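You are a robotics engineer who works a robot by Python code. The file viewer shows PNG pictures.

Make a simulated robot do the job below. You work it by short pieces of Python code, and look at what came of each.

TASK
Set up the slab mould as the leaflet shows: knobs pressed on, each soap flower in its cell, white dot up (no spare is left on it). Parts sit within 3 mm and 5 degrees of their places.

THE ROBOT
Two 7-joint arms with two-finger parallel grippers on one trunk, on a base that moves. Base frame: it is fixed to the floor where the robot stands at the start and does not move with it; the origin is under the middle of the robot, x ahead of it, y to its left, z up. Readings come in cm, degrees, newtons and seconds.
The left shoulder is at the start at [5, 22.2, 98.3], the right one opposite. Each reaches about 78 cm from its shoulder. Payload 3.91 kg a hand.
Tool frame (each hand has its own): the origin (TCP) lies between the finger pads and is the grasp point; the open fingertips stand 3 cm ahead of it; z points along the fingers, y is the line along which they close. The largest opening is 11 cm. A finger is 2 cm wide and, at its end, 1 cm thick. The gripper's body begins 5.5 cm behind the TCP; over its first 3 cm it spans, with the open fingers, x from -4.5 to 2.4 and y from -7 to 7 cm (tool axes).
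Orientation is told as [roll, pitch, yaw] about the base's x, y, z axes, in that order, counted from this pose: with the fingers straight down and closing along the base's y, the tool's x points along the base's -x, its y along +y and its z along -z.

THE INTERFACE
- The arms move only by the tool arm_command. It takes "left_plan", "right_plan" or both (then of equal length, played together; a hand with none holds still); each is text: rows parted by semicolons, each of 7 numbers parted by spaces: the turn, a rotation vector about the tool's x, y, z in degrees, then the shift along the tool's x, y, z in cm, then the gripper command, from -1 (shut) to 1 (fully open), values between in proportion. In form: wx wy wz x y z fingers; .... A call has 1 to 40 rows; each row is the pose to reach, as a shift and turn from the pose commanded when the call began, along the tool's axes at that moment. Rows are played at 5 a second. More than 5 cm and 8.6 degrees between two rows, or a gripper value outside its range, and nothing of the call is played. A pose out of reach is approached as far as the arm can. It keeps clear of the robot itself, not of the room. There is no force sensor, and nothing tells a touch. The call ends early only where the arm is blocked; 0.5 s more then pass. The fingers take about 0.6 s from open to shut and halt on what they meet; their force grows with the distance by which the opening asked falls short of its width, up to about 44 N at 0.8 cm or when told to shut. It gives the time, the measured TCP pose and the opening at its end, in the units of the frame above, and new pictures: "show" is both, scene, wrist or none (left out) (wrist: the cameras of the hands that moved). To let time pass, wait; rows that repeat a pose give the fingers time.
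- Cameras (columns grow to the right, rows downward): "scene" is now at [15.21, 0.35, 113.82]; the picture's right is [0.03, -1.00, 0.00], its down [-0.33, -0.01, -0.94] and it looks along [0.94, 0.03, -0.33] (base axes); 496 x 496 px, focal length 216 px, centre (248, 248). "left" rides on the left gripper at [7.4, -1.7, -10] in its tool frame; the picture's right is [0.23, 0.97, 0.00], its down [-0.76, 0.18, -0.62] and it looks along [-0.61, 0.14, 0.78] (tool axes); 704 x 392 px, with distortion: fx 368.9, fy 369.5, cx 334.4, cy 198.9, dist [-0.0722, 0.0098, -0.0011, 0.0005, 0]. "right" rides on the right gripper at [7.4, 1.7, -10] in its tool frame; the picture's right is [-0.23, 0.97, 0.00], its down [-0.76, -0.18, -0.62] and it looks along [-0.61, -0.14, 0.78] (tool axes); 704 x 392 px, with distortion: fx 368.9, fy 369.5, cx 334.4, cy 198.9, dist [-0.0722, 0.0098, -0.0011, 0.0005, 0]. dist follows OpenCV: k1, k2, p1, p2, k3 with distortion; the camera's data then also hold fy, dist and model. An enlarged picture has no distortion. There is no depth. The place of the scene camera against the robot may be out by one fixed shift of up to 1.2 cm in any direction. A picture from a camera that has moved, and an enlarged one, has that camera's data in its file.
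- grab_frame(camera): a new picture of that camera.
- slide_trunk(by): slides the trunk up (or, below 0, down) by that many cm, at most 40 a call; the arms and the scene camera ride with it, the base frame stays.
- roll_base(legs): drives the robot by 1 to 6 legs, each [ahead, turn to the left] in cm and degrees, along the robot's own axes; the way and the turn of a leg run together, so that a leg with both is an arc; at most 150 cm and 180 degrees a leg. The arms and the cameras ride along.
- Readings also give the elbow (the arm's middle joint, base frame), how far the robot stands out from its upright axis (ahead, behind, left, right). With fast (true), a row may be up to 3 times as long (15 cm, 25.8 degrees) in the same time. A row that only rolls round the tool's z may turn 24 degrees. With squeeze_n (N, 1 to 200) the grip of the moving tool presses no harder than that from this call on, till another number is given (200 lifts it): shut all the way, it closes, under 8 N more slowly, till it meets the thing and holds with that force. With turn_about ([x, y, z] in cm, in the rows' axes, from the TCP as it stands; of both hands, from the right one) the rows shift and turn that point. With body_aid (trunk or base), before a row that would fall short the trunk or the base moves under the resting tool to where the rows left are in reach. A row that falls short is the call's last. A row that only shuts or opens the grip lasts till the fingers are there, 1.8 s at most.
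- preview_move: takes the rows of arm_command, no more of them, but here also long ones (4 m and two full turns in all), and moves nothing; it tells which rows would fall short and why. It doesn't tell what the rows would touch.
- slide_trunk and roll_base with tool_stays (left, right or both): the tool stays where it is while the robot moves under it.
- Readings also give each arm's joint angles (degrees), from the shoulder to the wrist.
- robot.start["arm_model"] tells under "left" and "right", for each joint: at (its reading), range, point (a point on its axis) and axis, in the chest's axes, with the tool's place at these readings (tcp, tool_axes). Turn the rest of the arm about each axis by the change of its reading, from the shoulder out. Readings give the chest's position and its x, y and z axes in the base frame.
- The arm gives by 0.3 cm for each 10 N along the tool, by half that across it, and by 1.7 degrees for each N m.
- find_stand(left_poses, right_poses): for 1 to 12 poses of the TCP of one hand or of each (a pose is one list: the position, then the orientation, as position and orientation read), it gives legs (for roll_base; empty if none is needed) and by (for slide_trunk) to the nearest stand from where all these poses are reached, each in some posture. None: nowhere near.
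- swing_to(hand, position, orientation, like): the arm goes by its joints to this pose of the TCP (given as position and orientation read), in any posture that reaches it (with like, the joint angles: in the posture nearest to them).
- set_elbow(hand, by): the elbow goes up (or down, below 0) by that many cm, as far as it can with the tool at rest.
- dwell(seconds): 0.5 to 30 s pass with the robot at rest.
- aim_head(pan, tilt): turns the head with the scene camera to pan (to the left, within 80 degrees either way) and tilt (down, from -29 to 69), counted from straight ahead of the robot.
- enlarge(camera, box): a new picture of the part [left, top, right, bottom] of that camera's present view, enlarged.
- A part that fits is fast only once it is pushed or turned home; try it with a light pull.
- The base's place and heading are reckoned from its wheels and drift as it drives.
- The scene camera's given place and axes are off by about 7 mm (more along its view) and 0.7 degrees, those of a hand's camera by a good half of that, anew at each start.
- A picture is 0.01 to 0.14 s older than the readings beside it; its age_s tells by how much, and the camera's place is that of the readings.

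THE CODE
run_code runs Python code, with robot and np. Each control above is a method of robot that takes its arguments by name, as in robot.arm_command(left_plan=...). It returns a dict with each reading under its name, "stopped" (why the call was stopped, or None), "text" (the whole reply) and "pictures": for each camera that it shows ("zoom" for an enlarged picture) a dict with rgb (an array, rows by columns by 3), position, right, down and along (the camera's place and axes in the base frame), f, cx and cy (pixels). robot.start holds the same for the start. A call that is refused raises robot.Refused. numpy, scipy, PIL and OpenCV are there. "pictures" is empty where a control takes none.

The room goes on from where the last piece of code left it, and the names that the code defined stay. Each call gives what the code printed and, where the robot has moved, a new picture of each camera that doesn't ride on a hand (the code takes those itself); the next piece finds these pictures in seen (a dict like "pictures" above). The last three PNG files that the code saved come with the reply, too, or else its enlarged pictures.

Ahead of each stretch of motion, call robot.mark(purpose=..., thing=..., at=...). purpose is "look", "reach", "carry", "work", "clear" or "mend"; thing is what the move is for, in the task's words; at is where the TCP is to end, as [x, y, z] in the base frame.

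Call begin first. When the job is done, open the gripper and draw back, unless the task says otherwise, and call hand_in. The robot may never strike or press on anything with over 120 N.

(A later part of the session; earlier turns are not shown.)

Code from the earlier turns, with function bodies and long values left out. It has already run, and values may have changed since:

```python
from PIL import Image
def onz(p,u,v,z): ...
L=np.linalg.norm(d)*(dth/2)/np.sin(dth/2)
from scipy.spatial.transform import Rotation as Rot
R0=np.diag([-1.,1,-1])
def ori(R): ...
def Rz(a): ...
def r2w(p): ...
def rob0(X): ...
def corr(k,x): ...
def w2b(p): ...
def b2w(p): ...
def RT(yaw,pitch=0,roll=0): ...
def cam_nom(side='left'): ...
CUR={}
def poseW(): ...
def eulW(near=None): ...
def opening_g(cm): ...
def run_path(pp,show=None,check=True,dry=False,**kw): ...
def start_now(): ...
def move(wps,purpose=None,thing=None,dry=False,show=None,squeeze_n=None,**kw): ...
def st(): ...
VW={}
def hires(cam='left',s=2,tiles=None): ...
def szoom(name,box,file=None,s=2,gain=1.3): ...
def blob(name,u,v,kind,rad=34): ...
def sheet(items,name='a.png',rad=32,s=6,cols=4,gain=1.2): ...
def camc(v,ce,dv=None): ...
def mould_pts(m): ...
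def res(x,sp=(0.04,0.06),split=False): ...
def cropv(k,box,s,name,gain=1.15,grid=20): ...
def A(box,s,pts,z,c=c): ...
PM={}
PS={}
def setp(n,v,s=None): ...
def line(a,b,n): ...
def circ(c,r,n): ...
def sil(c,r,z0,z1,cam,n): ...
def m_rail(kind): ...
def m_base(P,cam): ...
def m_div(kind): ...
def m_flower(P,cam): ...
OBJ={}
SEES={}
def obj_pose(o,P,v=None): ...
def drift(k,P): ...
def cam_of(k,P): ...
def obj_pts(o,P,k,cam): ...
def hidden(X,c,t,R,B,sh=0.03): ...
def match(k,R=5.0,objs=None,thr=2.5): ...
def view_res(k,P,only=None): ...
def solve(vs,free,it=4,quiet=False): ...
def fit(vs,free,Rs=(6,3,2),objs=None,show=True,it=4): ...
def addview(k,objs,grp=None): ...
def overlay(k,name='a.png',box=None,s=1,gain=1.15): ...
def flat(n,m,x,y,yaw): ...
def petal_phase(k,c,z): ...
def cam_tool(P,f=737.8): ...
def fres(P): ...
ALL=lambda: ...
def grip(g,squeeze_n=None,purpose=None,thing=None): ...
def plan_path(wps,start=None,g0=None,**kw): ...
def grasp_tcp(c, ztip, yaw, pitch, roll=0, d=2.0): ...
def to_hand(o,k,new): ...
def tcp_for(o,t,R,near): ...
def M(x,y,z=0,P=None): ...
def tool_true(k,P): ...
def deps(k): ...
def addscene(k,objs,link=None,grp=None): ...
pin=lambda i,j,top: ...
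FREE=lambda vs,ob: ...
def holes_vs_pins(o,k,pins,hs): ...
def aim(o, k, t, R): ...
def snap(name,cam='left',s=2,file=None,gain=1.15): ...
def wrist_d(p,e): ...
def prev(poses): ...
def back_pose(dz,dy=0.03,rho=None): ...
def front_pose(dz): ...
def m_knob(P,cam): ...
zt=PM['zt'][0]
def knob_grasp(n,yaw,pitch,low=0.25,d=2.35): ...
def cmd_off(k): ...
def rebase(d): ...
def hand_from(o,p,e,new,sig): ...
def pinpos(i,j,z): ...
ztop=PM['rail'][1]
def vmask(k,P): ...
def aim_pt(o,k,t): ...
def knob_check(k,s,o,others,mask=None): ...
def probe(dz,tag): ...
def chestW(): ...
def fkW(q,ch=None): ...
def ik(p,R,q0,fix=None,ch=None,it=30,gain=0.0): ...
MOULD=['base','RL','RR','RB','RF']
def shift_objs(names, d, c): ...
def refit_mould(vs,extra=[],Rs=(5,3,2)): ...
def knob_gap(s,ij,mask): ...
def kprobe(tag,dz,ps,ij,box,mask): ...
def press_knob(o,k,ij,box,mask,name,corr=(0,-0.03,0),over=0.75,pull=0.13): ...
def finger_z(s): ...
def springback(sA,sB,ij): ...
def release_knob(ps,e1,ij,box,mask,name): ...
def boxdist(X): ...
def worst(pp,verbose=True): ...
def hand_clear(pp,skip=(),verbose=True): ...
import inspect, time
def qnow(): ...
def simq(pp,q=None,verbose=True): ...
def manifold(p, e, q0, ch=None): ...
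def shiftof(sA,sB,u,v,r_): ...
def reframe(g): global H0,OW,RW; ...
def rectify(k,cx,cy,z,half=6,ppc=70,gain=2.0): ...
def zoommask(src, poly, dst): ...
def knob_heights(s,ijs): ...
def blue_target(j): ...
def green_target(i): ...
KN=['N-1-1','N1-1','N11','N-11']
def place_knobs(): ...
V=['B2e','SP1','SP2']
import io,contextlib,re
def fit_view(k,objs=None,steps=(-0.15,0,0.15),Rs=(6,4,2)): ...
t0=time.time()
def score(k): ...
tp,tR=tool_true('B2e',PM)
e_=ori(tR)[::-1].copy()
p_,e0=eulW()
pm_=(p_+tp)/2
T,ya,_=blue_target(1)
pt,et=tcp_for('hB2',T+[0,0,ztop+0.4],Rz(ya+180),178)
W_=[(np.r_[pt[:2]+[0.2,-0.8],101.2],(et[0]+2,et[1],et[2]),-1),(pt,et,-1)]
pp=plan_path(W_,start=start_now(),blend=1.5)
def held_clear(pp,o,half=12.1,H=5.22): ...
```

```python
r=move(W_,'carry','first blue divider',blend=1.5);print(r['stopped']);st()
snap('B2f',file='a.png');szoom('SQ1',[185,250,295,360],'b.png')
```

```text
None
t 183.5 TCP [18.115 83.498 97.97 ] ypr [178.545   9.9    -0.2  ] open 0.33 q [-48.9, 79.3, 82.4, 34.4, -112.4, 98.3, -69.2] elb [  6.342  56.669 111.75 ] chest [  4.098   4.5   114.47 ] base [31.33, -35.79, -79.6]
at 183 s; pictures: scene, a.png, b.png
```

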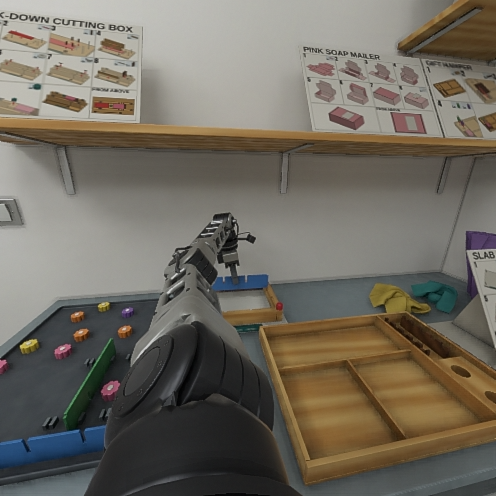

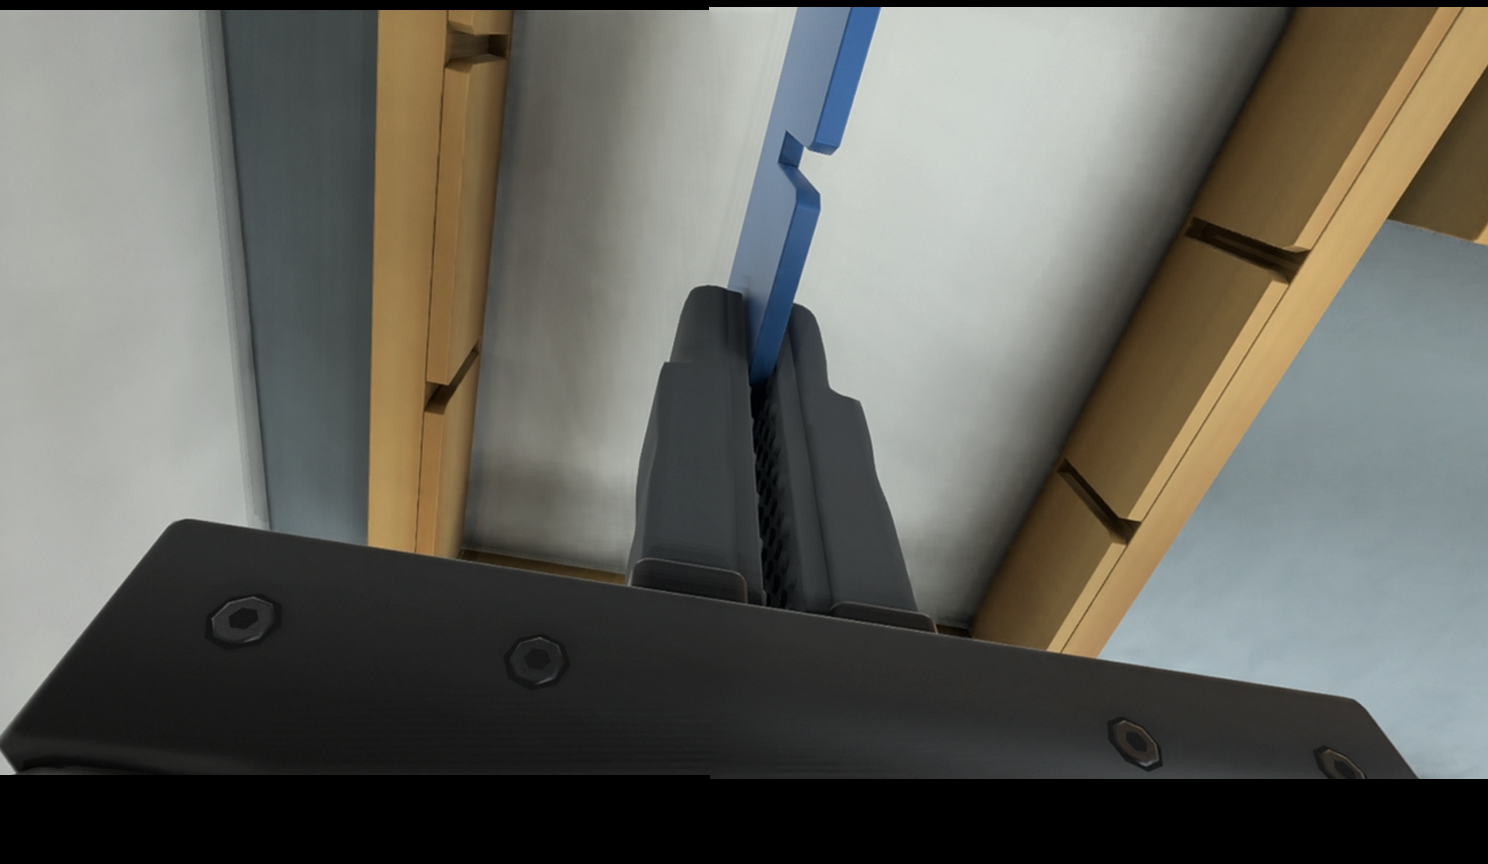

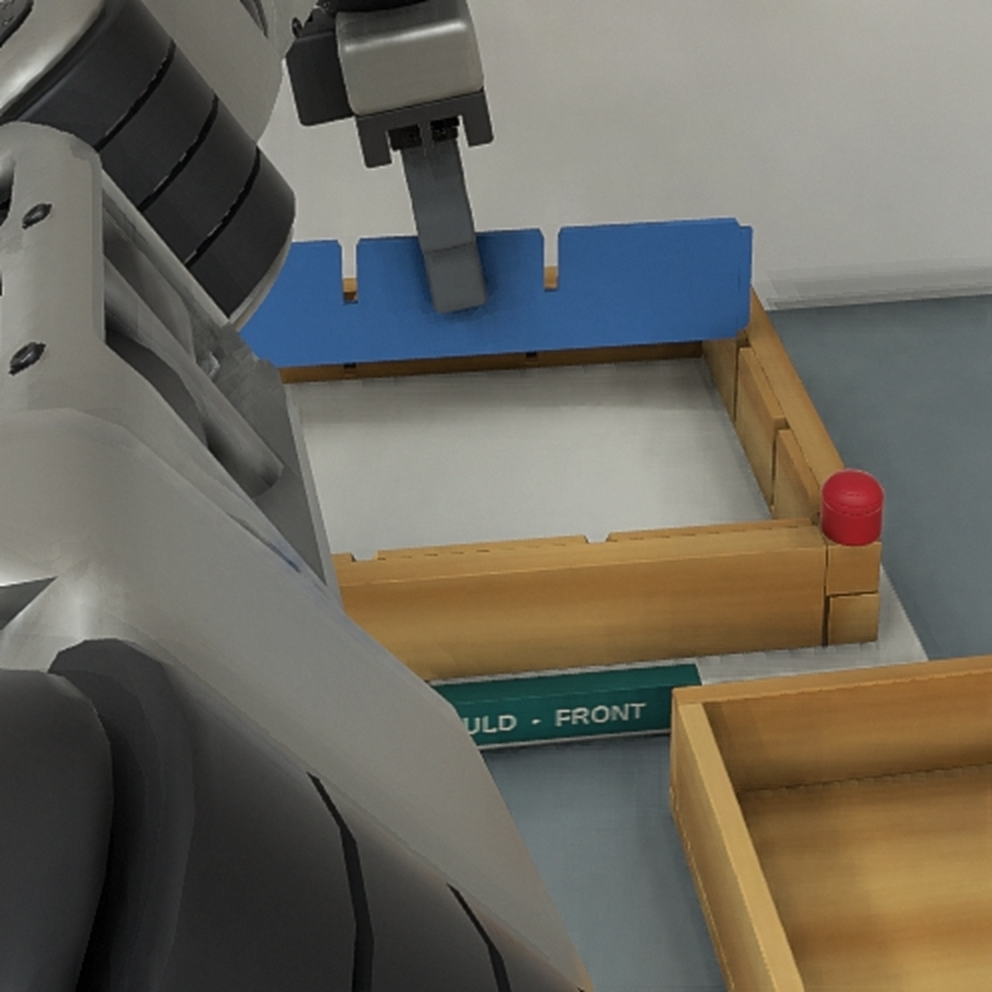

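```python
szoom('SQ2',[210,250,293,333])
addview('B2f',['hB2','RB','RF']);addscene('SQ1',['hB2','RR','RF','base','N1-1'],'B2f');addscene('SQ2',['hB2','RR','RF','base','N1-1'],'B2f')
m=[np.array(p)/2 for p in([(0,0),(500,0),(497,145),(470,150),(490,310),(430,318),(398,165),(300,160),(295,240),(245,335),(285,375),(345,610),(470,720),(600,992),(0,992)],[(668,686),(992,652),(992,992),(720,992)],[(290,240),(755,215),(752,335),(290,368)])]
VW['SQ1']['mask']=m[:2];VW['SQ2']['mask']=[zoommask('SQ1',p,'SQ2') for p in m[:2]]
t0=time.time();fit_view('B2f',objs=['RB','RF']);print(time.time()-t0)
fit(['SQ1','SQ2'],['dvSQ1','dvSQ2'],Rs=(6,3,2),objs=['RR','RF','base','N1-1'])
SEES['B2d']=['hB2','RL','RF','base','N-1-1'];SEES['B2a']=['B2','orange2','RL','RF','N-1-1']
fit_view('B2d',objs=['RL','RF','N-1-1'])
overlay('B2f','a.png');overlay('SQ2','b.png',s=2);overlay('B2d','c.png')
```

```text
B2f dv [-0.066 -0.254  0.008 -0.052  0.02  -0.004] B2f RB:75/0.39 RF:92/0.64
4.500696420669556
dvSQ1 [ 0.018 -0.001  0.025  0.018 -0.004 -0.061] +- [0.049 0.053 0.051 0.041 0.051 0.043]
dvSQ2 [ 0.018  0.001  0.031  0.015  0.001 -0.065] +- [0.047 0.052 0.051 0.04  0.047 0.039]
B2d dv [-0.075 -0.037 -0.019 -0.019  0.021 -0.001] B2d RL:33/0.22 RF:90/0.30 N-1-1:43/0.78
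B2f RB:75/0.39 RF:92/0.64
SQ2 RR:101/0.33 RF:71/0.35 base:7/0.12 N1-1:44/0.64
B2d RL:33/0.22 RF:90/0.30 N-1-1:43/0.78
at 183 s; pictures: a.png, b.png, c.png
```

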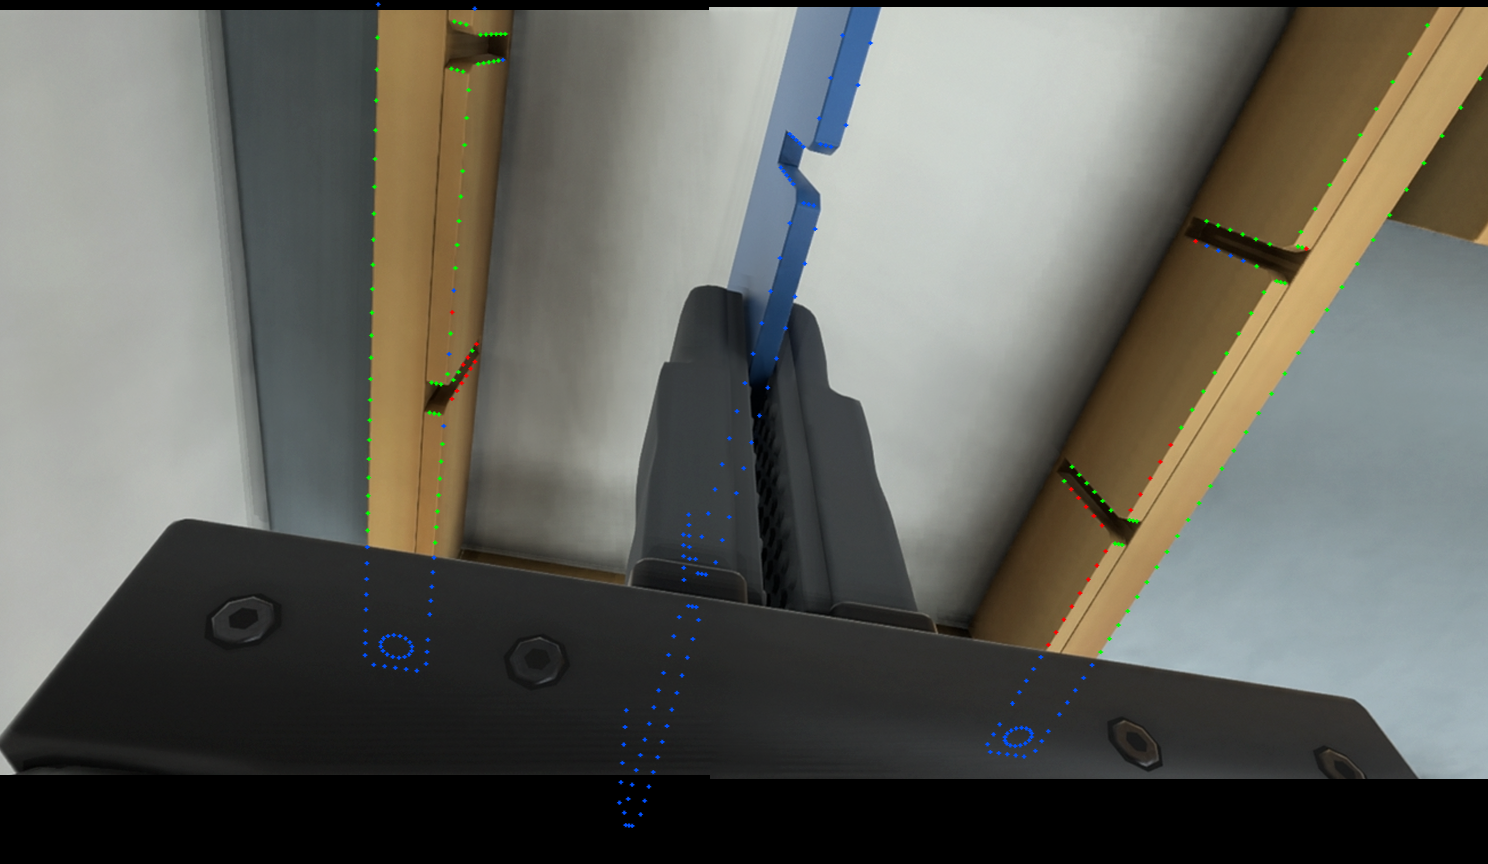

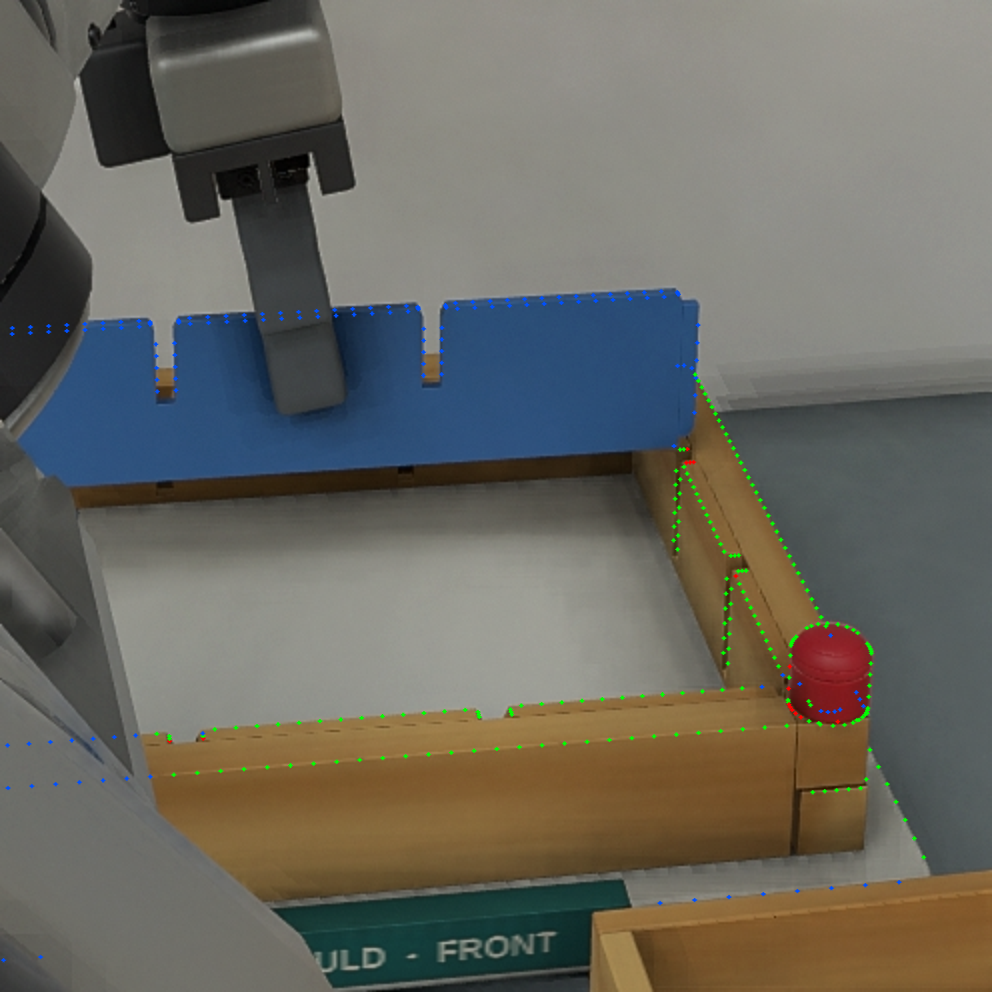

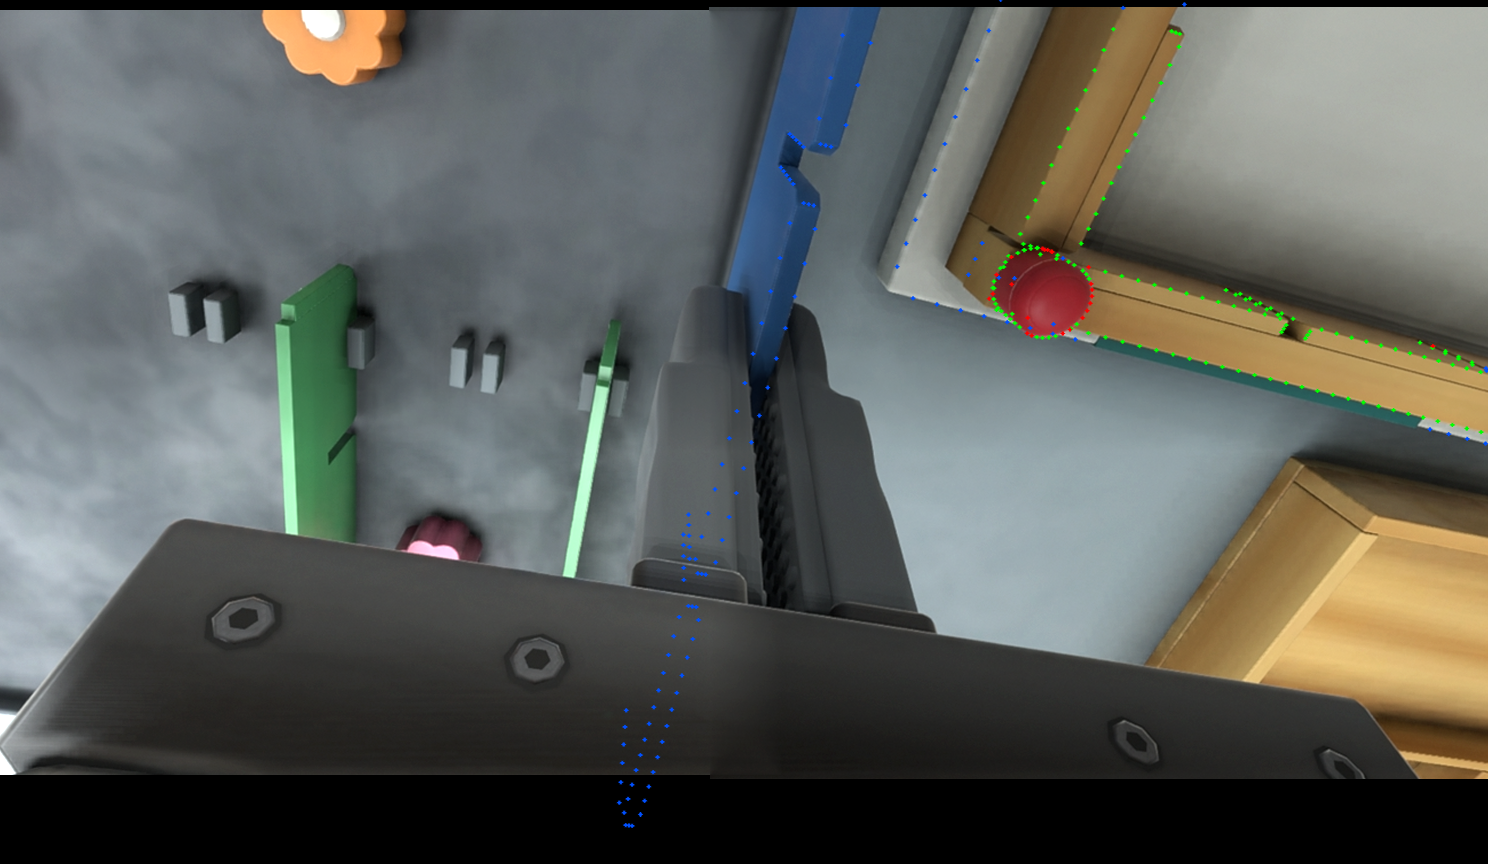

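```python
for k in('B2d','B2e','B2f'): PS['dv'+k]=(np.zeros(6),np.array([.15,.15,.15,.1,.1,.1])) if False else PS['dv'+k]
print(PS['dvB2f'],PS['hB2'])
SEES['SN1']=['RL','RR','RF','RB','base']
V=['B2d','B2e','B2f','SP1','SQ1','SQ2','SN1'];old={n:PM[n].copy() for n in MOULD}
fit(V,['RL','RR','RF','RB','hB2','N-1-1','N1-1','N11']+['dv'+k for k in V],Rs=(5,3,2),show=False)
for n in MOULD:print(n,PM[n],PM[n]-old[n])
print([PM[n] for n in KN],PM['hB2'],PM['dvB2f'],cmd_off('B2f'))
def div_err(o,k,T,ya,half):
    t,R=obj_pose(o,PM,k);Rt=Rz(ya);out=[]
    for s in(-1,1):
        q=Rt.T@(t+R@[s*half,0,0]-T);out.append(q)
    out.sort(key=lambda q:q[0]);out=np.array(out)-[[-half,0,0],[half,0,0]];print('ends (along, across, height)',out[0],out[1],'lean',np.degrees(np.arcsin((Rt.T@R[:,2])[1])).round(2));return out
T,ya,L=blue_target(1);print(T,ya,L);div_err('hB2','B2f',T,ya,12)
for k in V:print(score(k)[1])
overlay('B2f','a.png');overlay('SQ2','b.png',box=(290,130,400,300),s=6)
```

```text
(array([0., 0., 0., 0., 0., 0.]), array([0.06, 0.06, 0.06, 0.07, 0.07, 0.07])) (array([ 0.761,  0.   , -5.283, -0.065, -9.922,  0.252]), array([0.15, 0.1 , 0.12, 0.4 , 0.6 , 0.4 ]))
Traceback (most recent call last):
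  File "code136", line 6, in <module>
    fit(V,['RL','RR','RF','RB','hB2','N-1-1','N1-1','N11']+['dv'+k for k in V],Rs=(5,3,2),show=False)
    ~~~^^^^^^^^^^^^^^^^^^^^^^^^^^^^^^^^^^^^^^^^^^^^^^^^^^^^^^^^^^^^^^^^^^^^^^^^^^^^^^^^^^^^^^^^^^^^^^
ValueError: operands could not be broadcast together with shapes (3,3) (6,6) (3,3)
at 183 s; pictures: none, as the robot has not moved
```

```python
for n in KN: PS.pop(n,None);setp(n,PM[n][:3].copy(),[.15,.15,.01])
for k in('B2d','B2e','B2f'): PS['dv'+k]=(np.zeros(6),np.array([.12,.12,.12,.1,.1,.1]))
fit(V,['RL','RR','RF','RB','hB2','N-1-1','N1-1','N11']+['dv'+k for k in V],Rs=(5,3,2),show=False)
for n in MOULD:print(n,PM[n],PM[n]-old[n])
print([PM[n] for n in KN],PM['hB2'],PM['dvB2f'],cmd_off('B2f'))
def div_err(o,k,T,ya,half):
    t,R=obj_pose(o,PM,k);Rt=Rz(ya);out=[]
    for s in(-1,1):
        q=Rt.T@(t+R@[s*half,0,0]-T);out.append(q)
    out.sort(key=lambda q:q[0]);out=np.array(out)-[[-half,0,0],[half,0,0]];print('ends (along, across, height)',out[0],out[1],'lean',np.degrees(np.arcsin((Rt.T@R[:,2])[1])).round(2));return out
T,ya,L=blue_target(1);print(T,ya,L);div_err('hB2','B2f',T,ya,12)
for k in V:print(score(k)[1])
overlay('B2f','a.png');overlay('SQ2','b.png',box=(290,130,400,300),s=6)
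```

```text
base [18.339 80.449 -1.854] [0. 0. 0.]
RL [  5.79   80.854 -91.617] [0.002 0.003 0.04 ]
RR [30.919 80.073 88.157] [ 0.018  0.054 -0.196]
RB [ 18.715  90.68  178.247] [ 0.007  0.074 -0.013]
RF [17.979 70.144 -1.657] [ 0.003 -0.021  0.018]
[array([ 5.459, 70.555,  0.   ]), array([30.582, 69.737,  0.   ]), array([31.263, 90.424,  0.   ]), array([ 6.142, 91.141,  0.   ])] [ 0.746 -0.004 -5.273  0.105 -9.976 -0.048] [-0.056 -0.2    0.072 -0.082 -0.03   0.007] [ 0.023 -0.126 -0.016]
[18.451 83.658 88.258] -1.779551669760701 25.15398989377887
ends (along, across, height) [ 0.01  -0.191  4.397] [ 0.009 -0.099  4.39 ] lean -0.05
B2d hB2:26/0.23 RL:33/0.17 RF:90/0.21 base:18/0.16 N-1-1:44/0.74
B2e hB2:27/0.32 RF:99/0.55 RR:53/0.25 N-1-1:43/0.47 N1-1:43/0.70
B2f hB2:26/0.38 RB:74/0.31 RF:91/0.51
SP1 hB2:35/0.16 RL:107/0.15 RR:120/0.10 RF:94/0.37 RB:91/0.16 base:27/0.09 N-1-1:34/0.36 N1-1:44/0.69 N11:32/0.36
SQ1 hB2:88/0.29 RR:100/0.10 RF:70/0.32 base:7/0.15 N1-1:44/0.61
SQ2 hB2:83/0.25 RR:102/0.13 RF:70/0.34 base:7/0.32 N1-1:44/0.70
SN1 RL:13/0.73 RR:125/0.14 RF:105/0.31 RB:65/0.32 base:36/0.63
B2f hB2:26/0.38 RB:74/0.31 RF:91/0.51
SQ2 hB2:83/0.25 RR:102/0.13 RF:70/0.34 base:7/0.32 N1-1:44/0.70
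at 183 s; pictures: a.png, b.png
```

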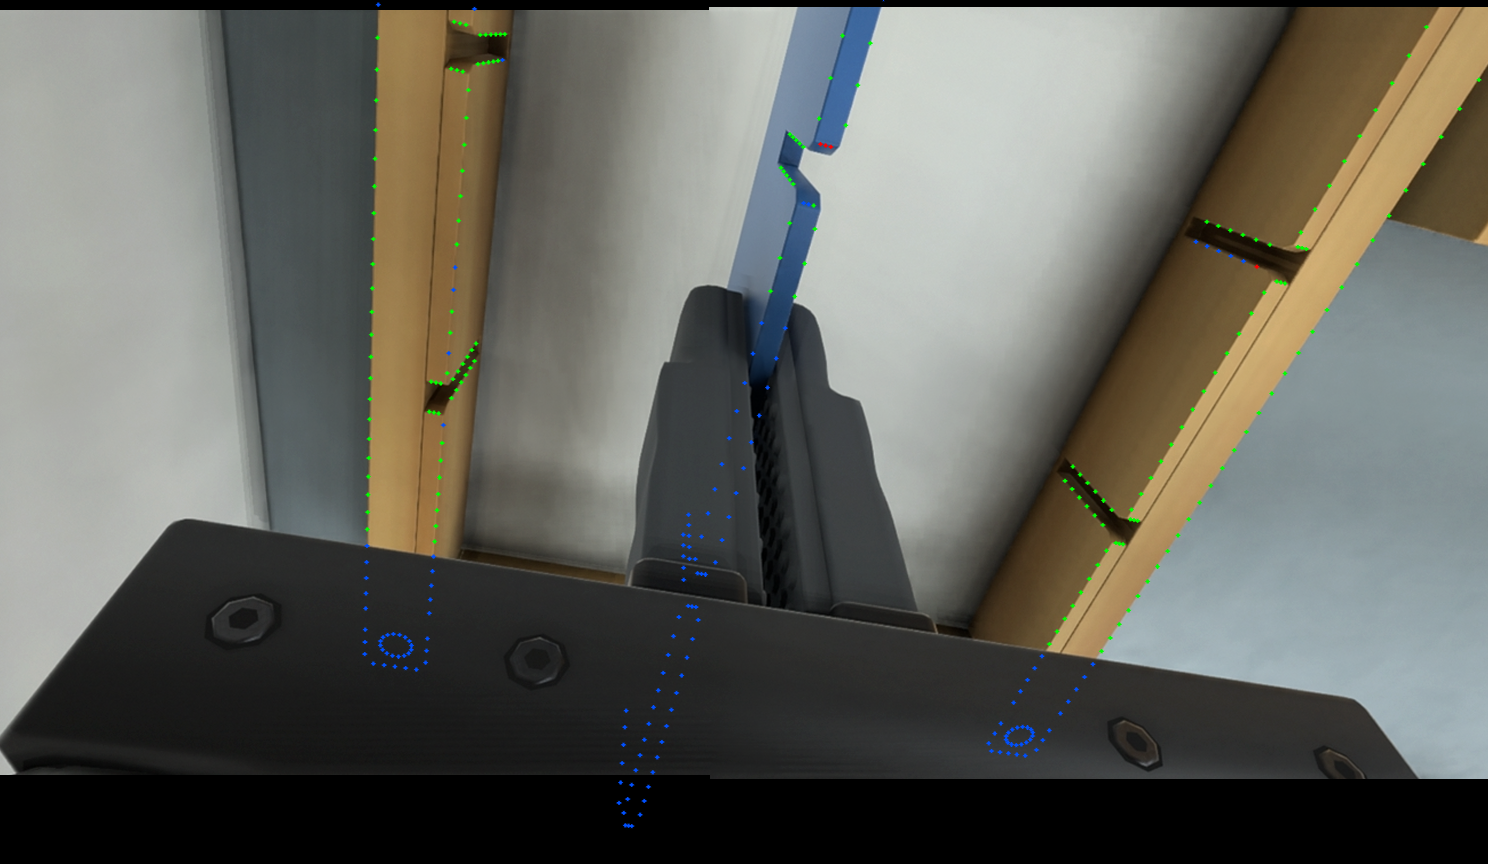

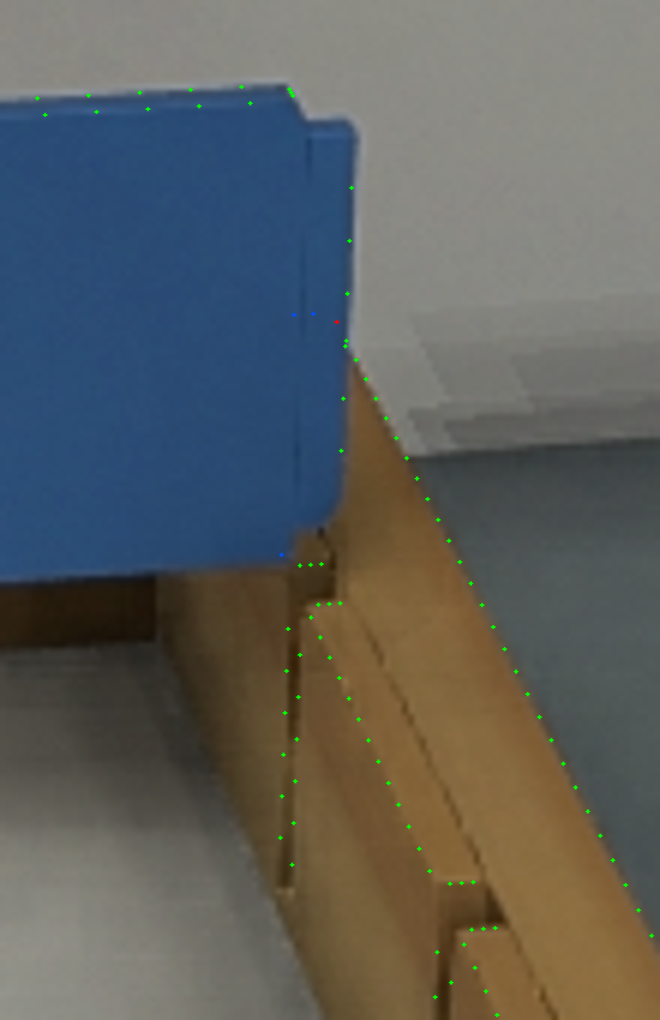

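```python
ps,es=aim('hB2','B2f',T,Rz(ya+180));print(ps,es,start_now())
robot.mark(purpose='carry',thing='first blue divider',at=[round(float(a),2) for a in w2b(ps)])
r=run_path([(ps+[0,0,h_],es,-1) for h_ in(4.3,4.05,3.75,3.4,3.0)]);st()
snap('B2g');szoom('SQ3',[210,250,293,333])
addview('B2g',['hB2','RB','RF']);PS['dvB2g']=PS['dvB2f'];addscene('SQ3',['hB2','RR','RF','base','N1-1'],'B2g');VW['SQ3']['mask']=[p+[0,0] for p in VW['SQ2']['mask']]
fit_view('B2g',objs=['RB','RF']);setp('hB2g',PM['hB2'].copy(),[.1,.03,.1,.3,.6,.2]);OBJ['hB2g']=OBJ['hB2']
SEES['B2g'][0]='hB2g';SEES['SQ3'][0]='hB2g'
fit(['B2g','SQ3'],['dvB2g','dvSQ3','hB2g'],Rs=(5,3,2),show=False);print(PM['hB2g']-PM['hB2'],cmd_off('B2g'));div_err('hB2g','B2g',T,ya,12)
overlay('B2g','a.png');overlay('SQ3','b.png',s=2)
```

```text
[18.249 83.777 93.597] [177.901   9.932   0.072] (array([18.256, 83.626, 97.991]), array([178.109,   9.914,   0.02 ]))
t 185.0 TCP [18.335 83.752 96.63 ] ypr [178.045   9.8    -0.1  ] open 0.33 q [-48.1, 79.3, 77.9, 32.9, -109.4, 95.8, -70.3] elb [  6.655  56.438 111.78 ] chest [  4.11    4.508 114.47 ] base [31.33, -35.79, -79.6]
B2g dv [-0.004 -0.151 -0.055  0.006 -0.019  0.076] B2g RB:75/0.40 RF:83/0.43
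[-0.01  -0.    -0.001  0.006  0.131  0.001] [ 0.043 -0.082  0.011]
ends (along, across, height) [0.021 0.084 3.018] [ 0.02  -0.002  3.037] lean 0.04
B2g hB2g:26/0.30 RB:75/0.40 RF:83/0.43
SQ3 hB2g:81/0.23 RR:98/0.17 RF:73/0.34 base:7/0.23 N1-1:44/0.66
at 185 s; pictures: scene, a.png, b.png
```

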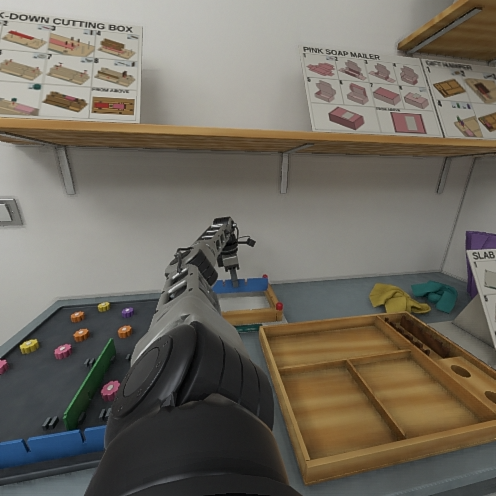

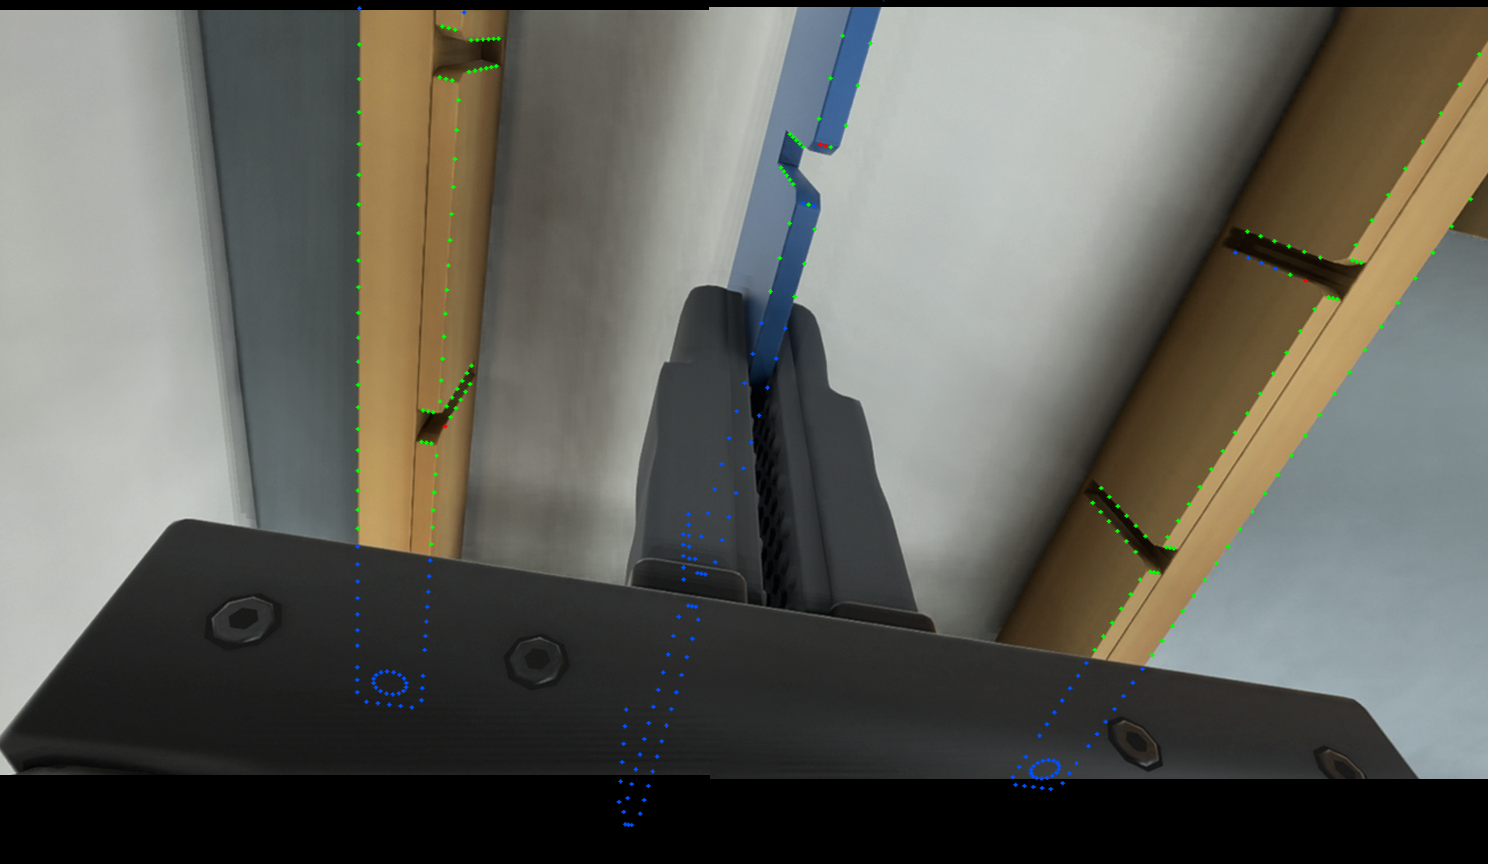

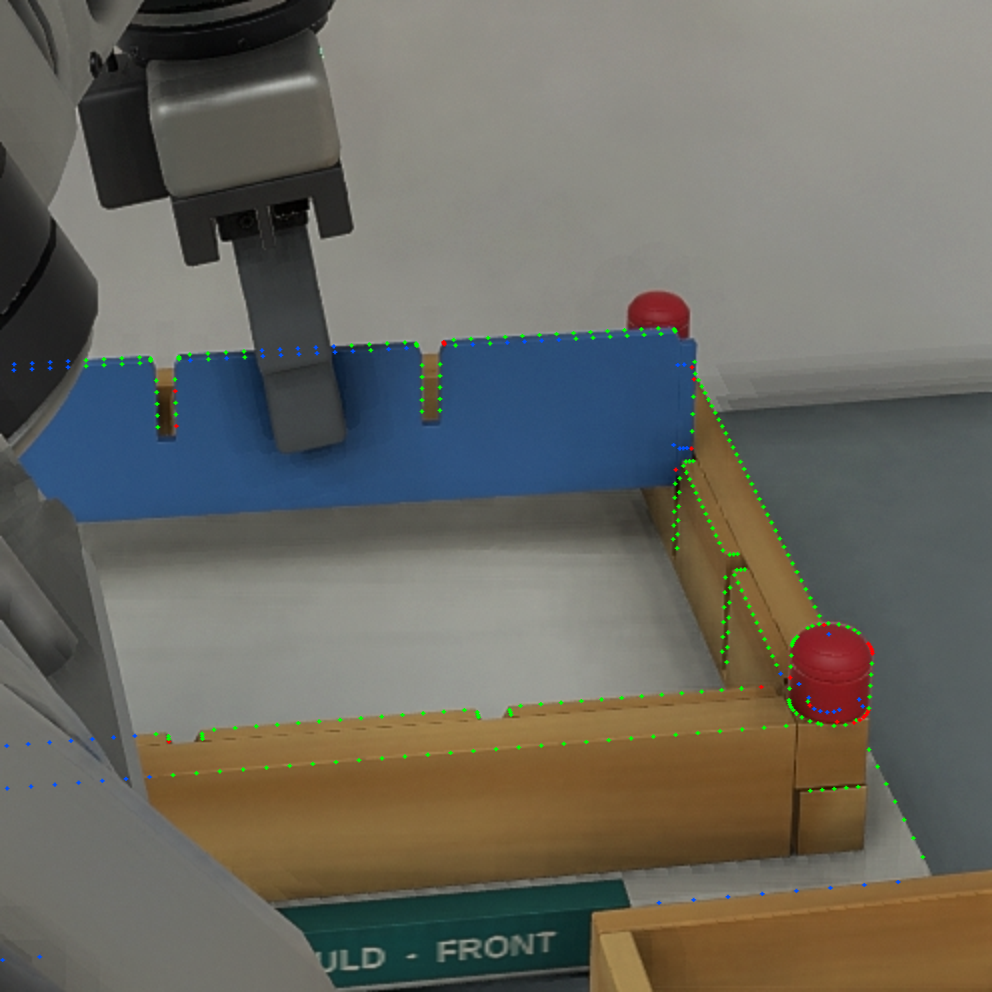

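```python
ps2=ps+[-0.01,-0.04,0];es2=es+[0.1,0,0]
r=run_path([(ps2+[0,0,h_],es2,-1) for h_ in(2.5,1.8,1.1,0.55,0.2,0.0,-0.15)]);st()
snap('B2h');szoom('SQ4',[210,250,293,333])
def check_held(k,s,o,o2,rails,srails,mask):
    addview(k,[o2]+rails);PS['dv'+k]=PS['dvB2f'];OBJ[o2]=OBJ[o];setp(o2,PM[o].copy(),[.1,.03,.1,.3,.6,.2]);V=[k]
    fit_view(k,objs=rails)
    if s: addscene(s,[o2]+srails,k);VW[s]['mask']=mask;V.append(s)
    fit(V,['dv'+v for v in V]+[o2],Rs=(5,3,2),show=False);print('slip',PM[o2]-PM[o],'cmd off',cmd_off(k))
check_held('B2h','SQ4','hB2','hB2h',['RB','RF'],['RR','RF','base','N1-1','N11'],[VW['SQ2']['mask'][0]+[0,35],VW['SQ2']['mask'][1]]);div_err('hB2h','B2h',T,ya,12)
overlay('B2h','a.png');overlay('SQ4','b.png',s=2)
```

```text
t 186.5 TCP [18.292 83.74  93.68 ] ypr [178.045   9.8    -0.1  ] open 0.33 q [-45.8, 78.0, 68.8, 32.6, -104.1, 91.1, -70.5] elb [  6.355  56.188 110.79 ] chest [  4.104   4.478 114.48 ] base [31.33, -35.79, -79.6]
B2h dv [ 0.058 -0.148  0.084 -0.036 -0.033  0.097] B2h RB:66/0.30 RF:56/0.36
slip [-0.005  0.003  0.003  0.032  0.141  0.003] cmd off [ 0.095 -0.054  0.14 ]
ends (along, across, height) [0.056 0.082 0.004] [ 0.054 -0.009  0.014] lean -0.03
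B2h hB2h:25/0.21 RB:66/0.31 RF:56/0.36
SQ4 hB2h:79/0.39 RR:114/0.15 RF:76/0.34 base:8/0.27 N1-1:44/0.64 N11:44/0.47
at 187 s; pictures: scene, a.png, b.png
```

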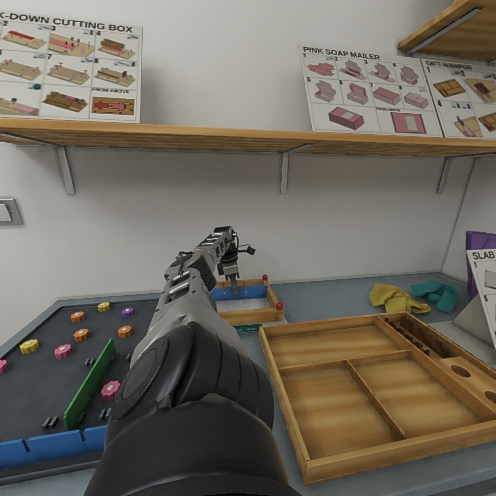

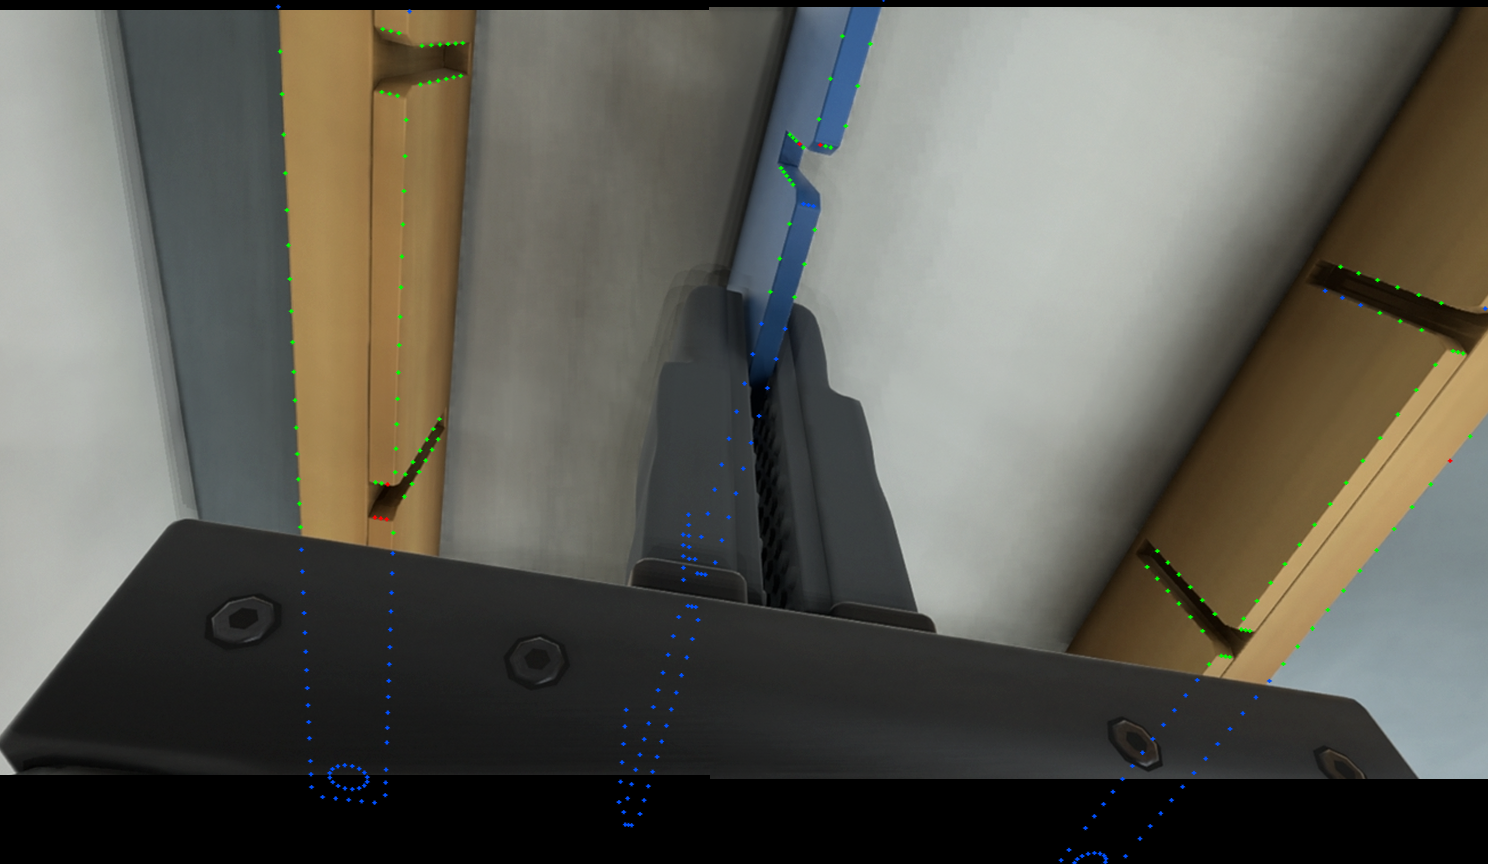

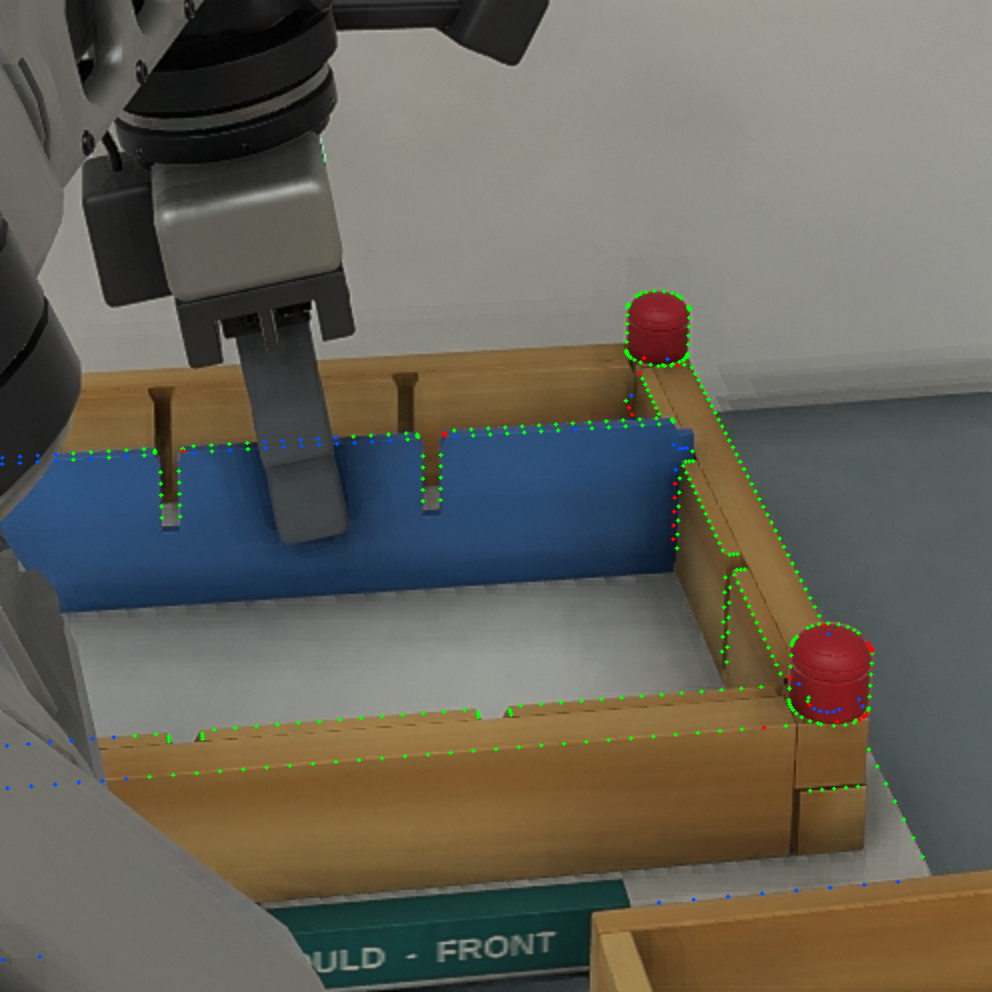

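```python
t,R=obj_pose('hB2h',PM,'B2h');OBJ['DB']=('B','flat','zb');setp('DB',[t[0],t[1],np.degrees(np.arctan2(R[1,0],R[0,0]))]);print(PM['DB'])
szoom('SR1',[0,330,150,480],'b.png');addscene('SR1',['B1','G1','pink3']);VW['SR1']['mask']=[np.array([(992,0),(992,992),(670,992),(700,600),(790,400),(810,200),(992,0)])/2]
c=cam_of('SR1',PM);print(onz(c,(112-0)/150*496,(386-330)/150*496,zt+1.8))
fit(['SR1'],['dvSR1'],Rs=(5,3,2),objs=['G1'],show=False);overlay('SR1','a.png',s=2)
```

```text
[ 18.508  83.693 178.002]
[-11.471  53.568  88.368]
SR1 G1:111/0.09
at 187 s; pictures: b.png, a.png
```

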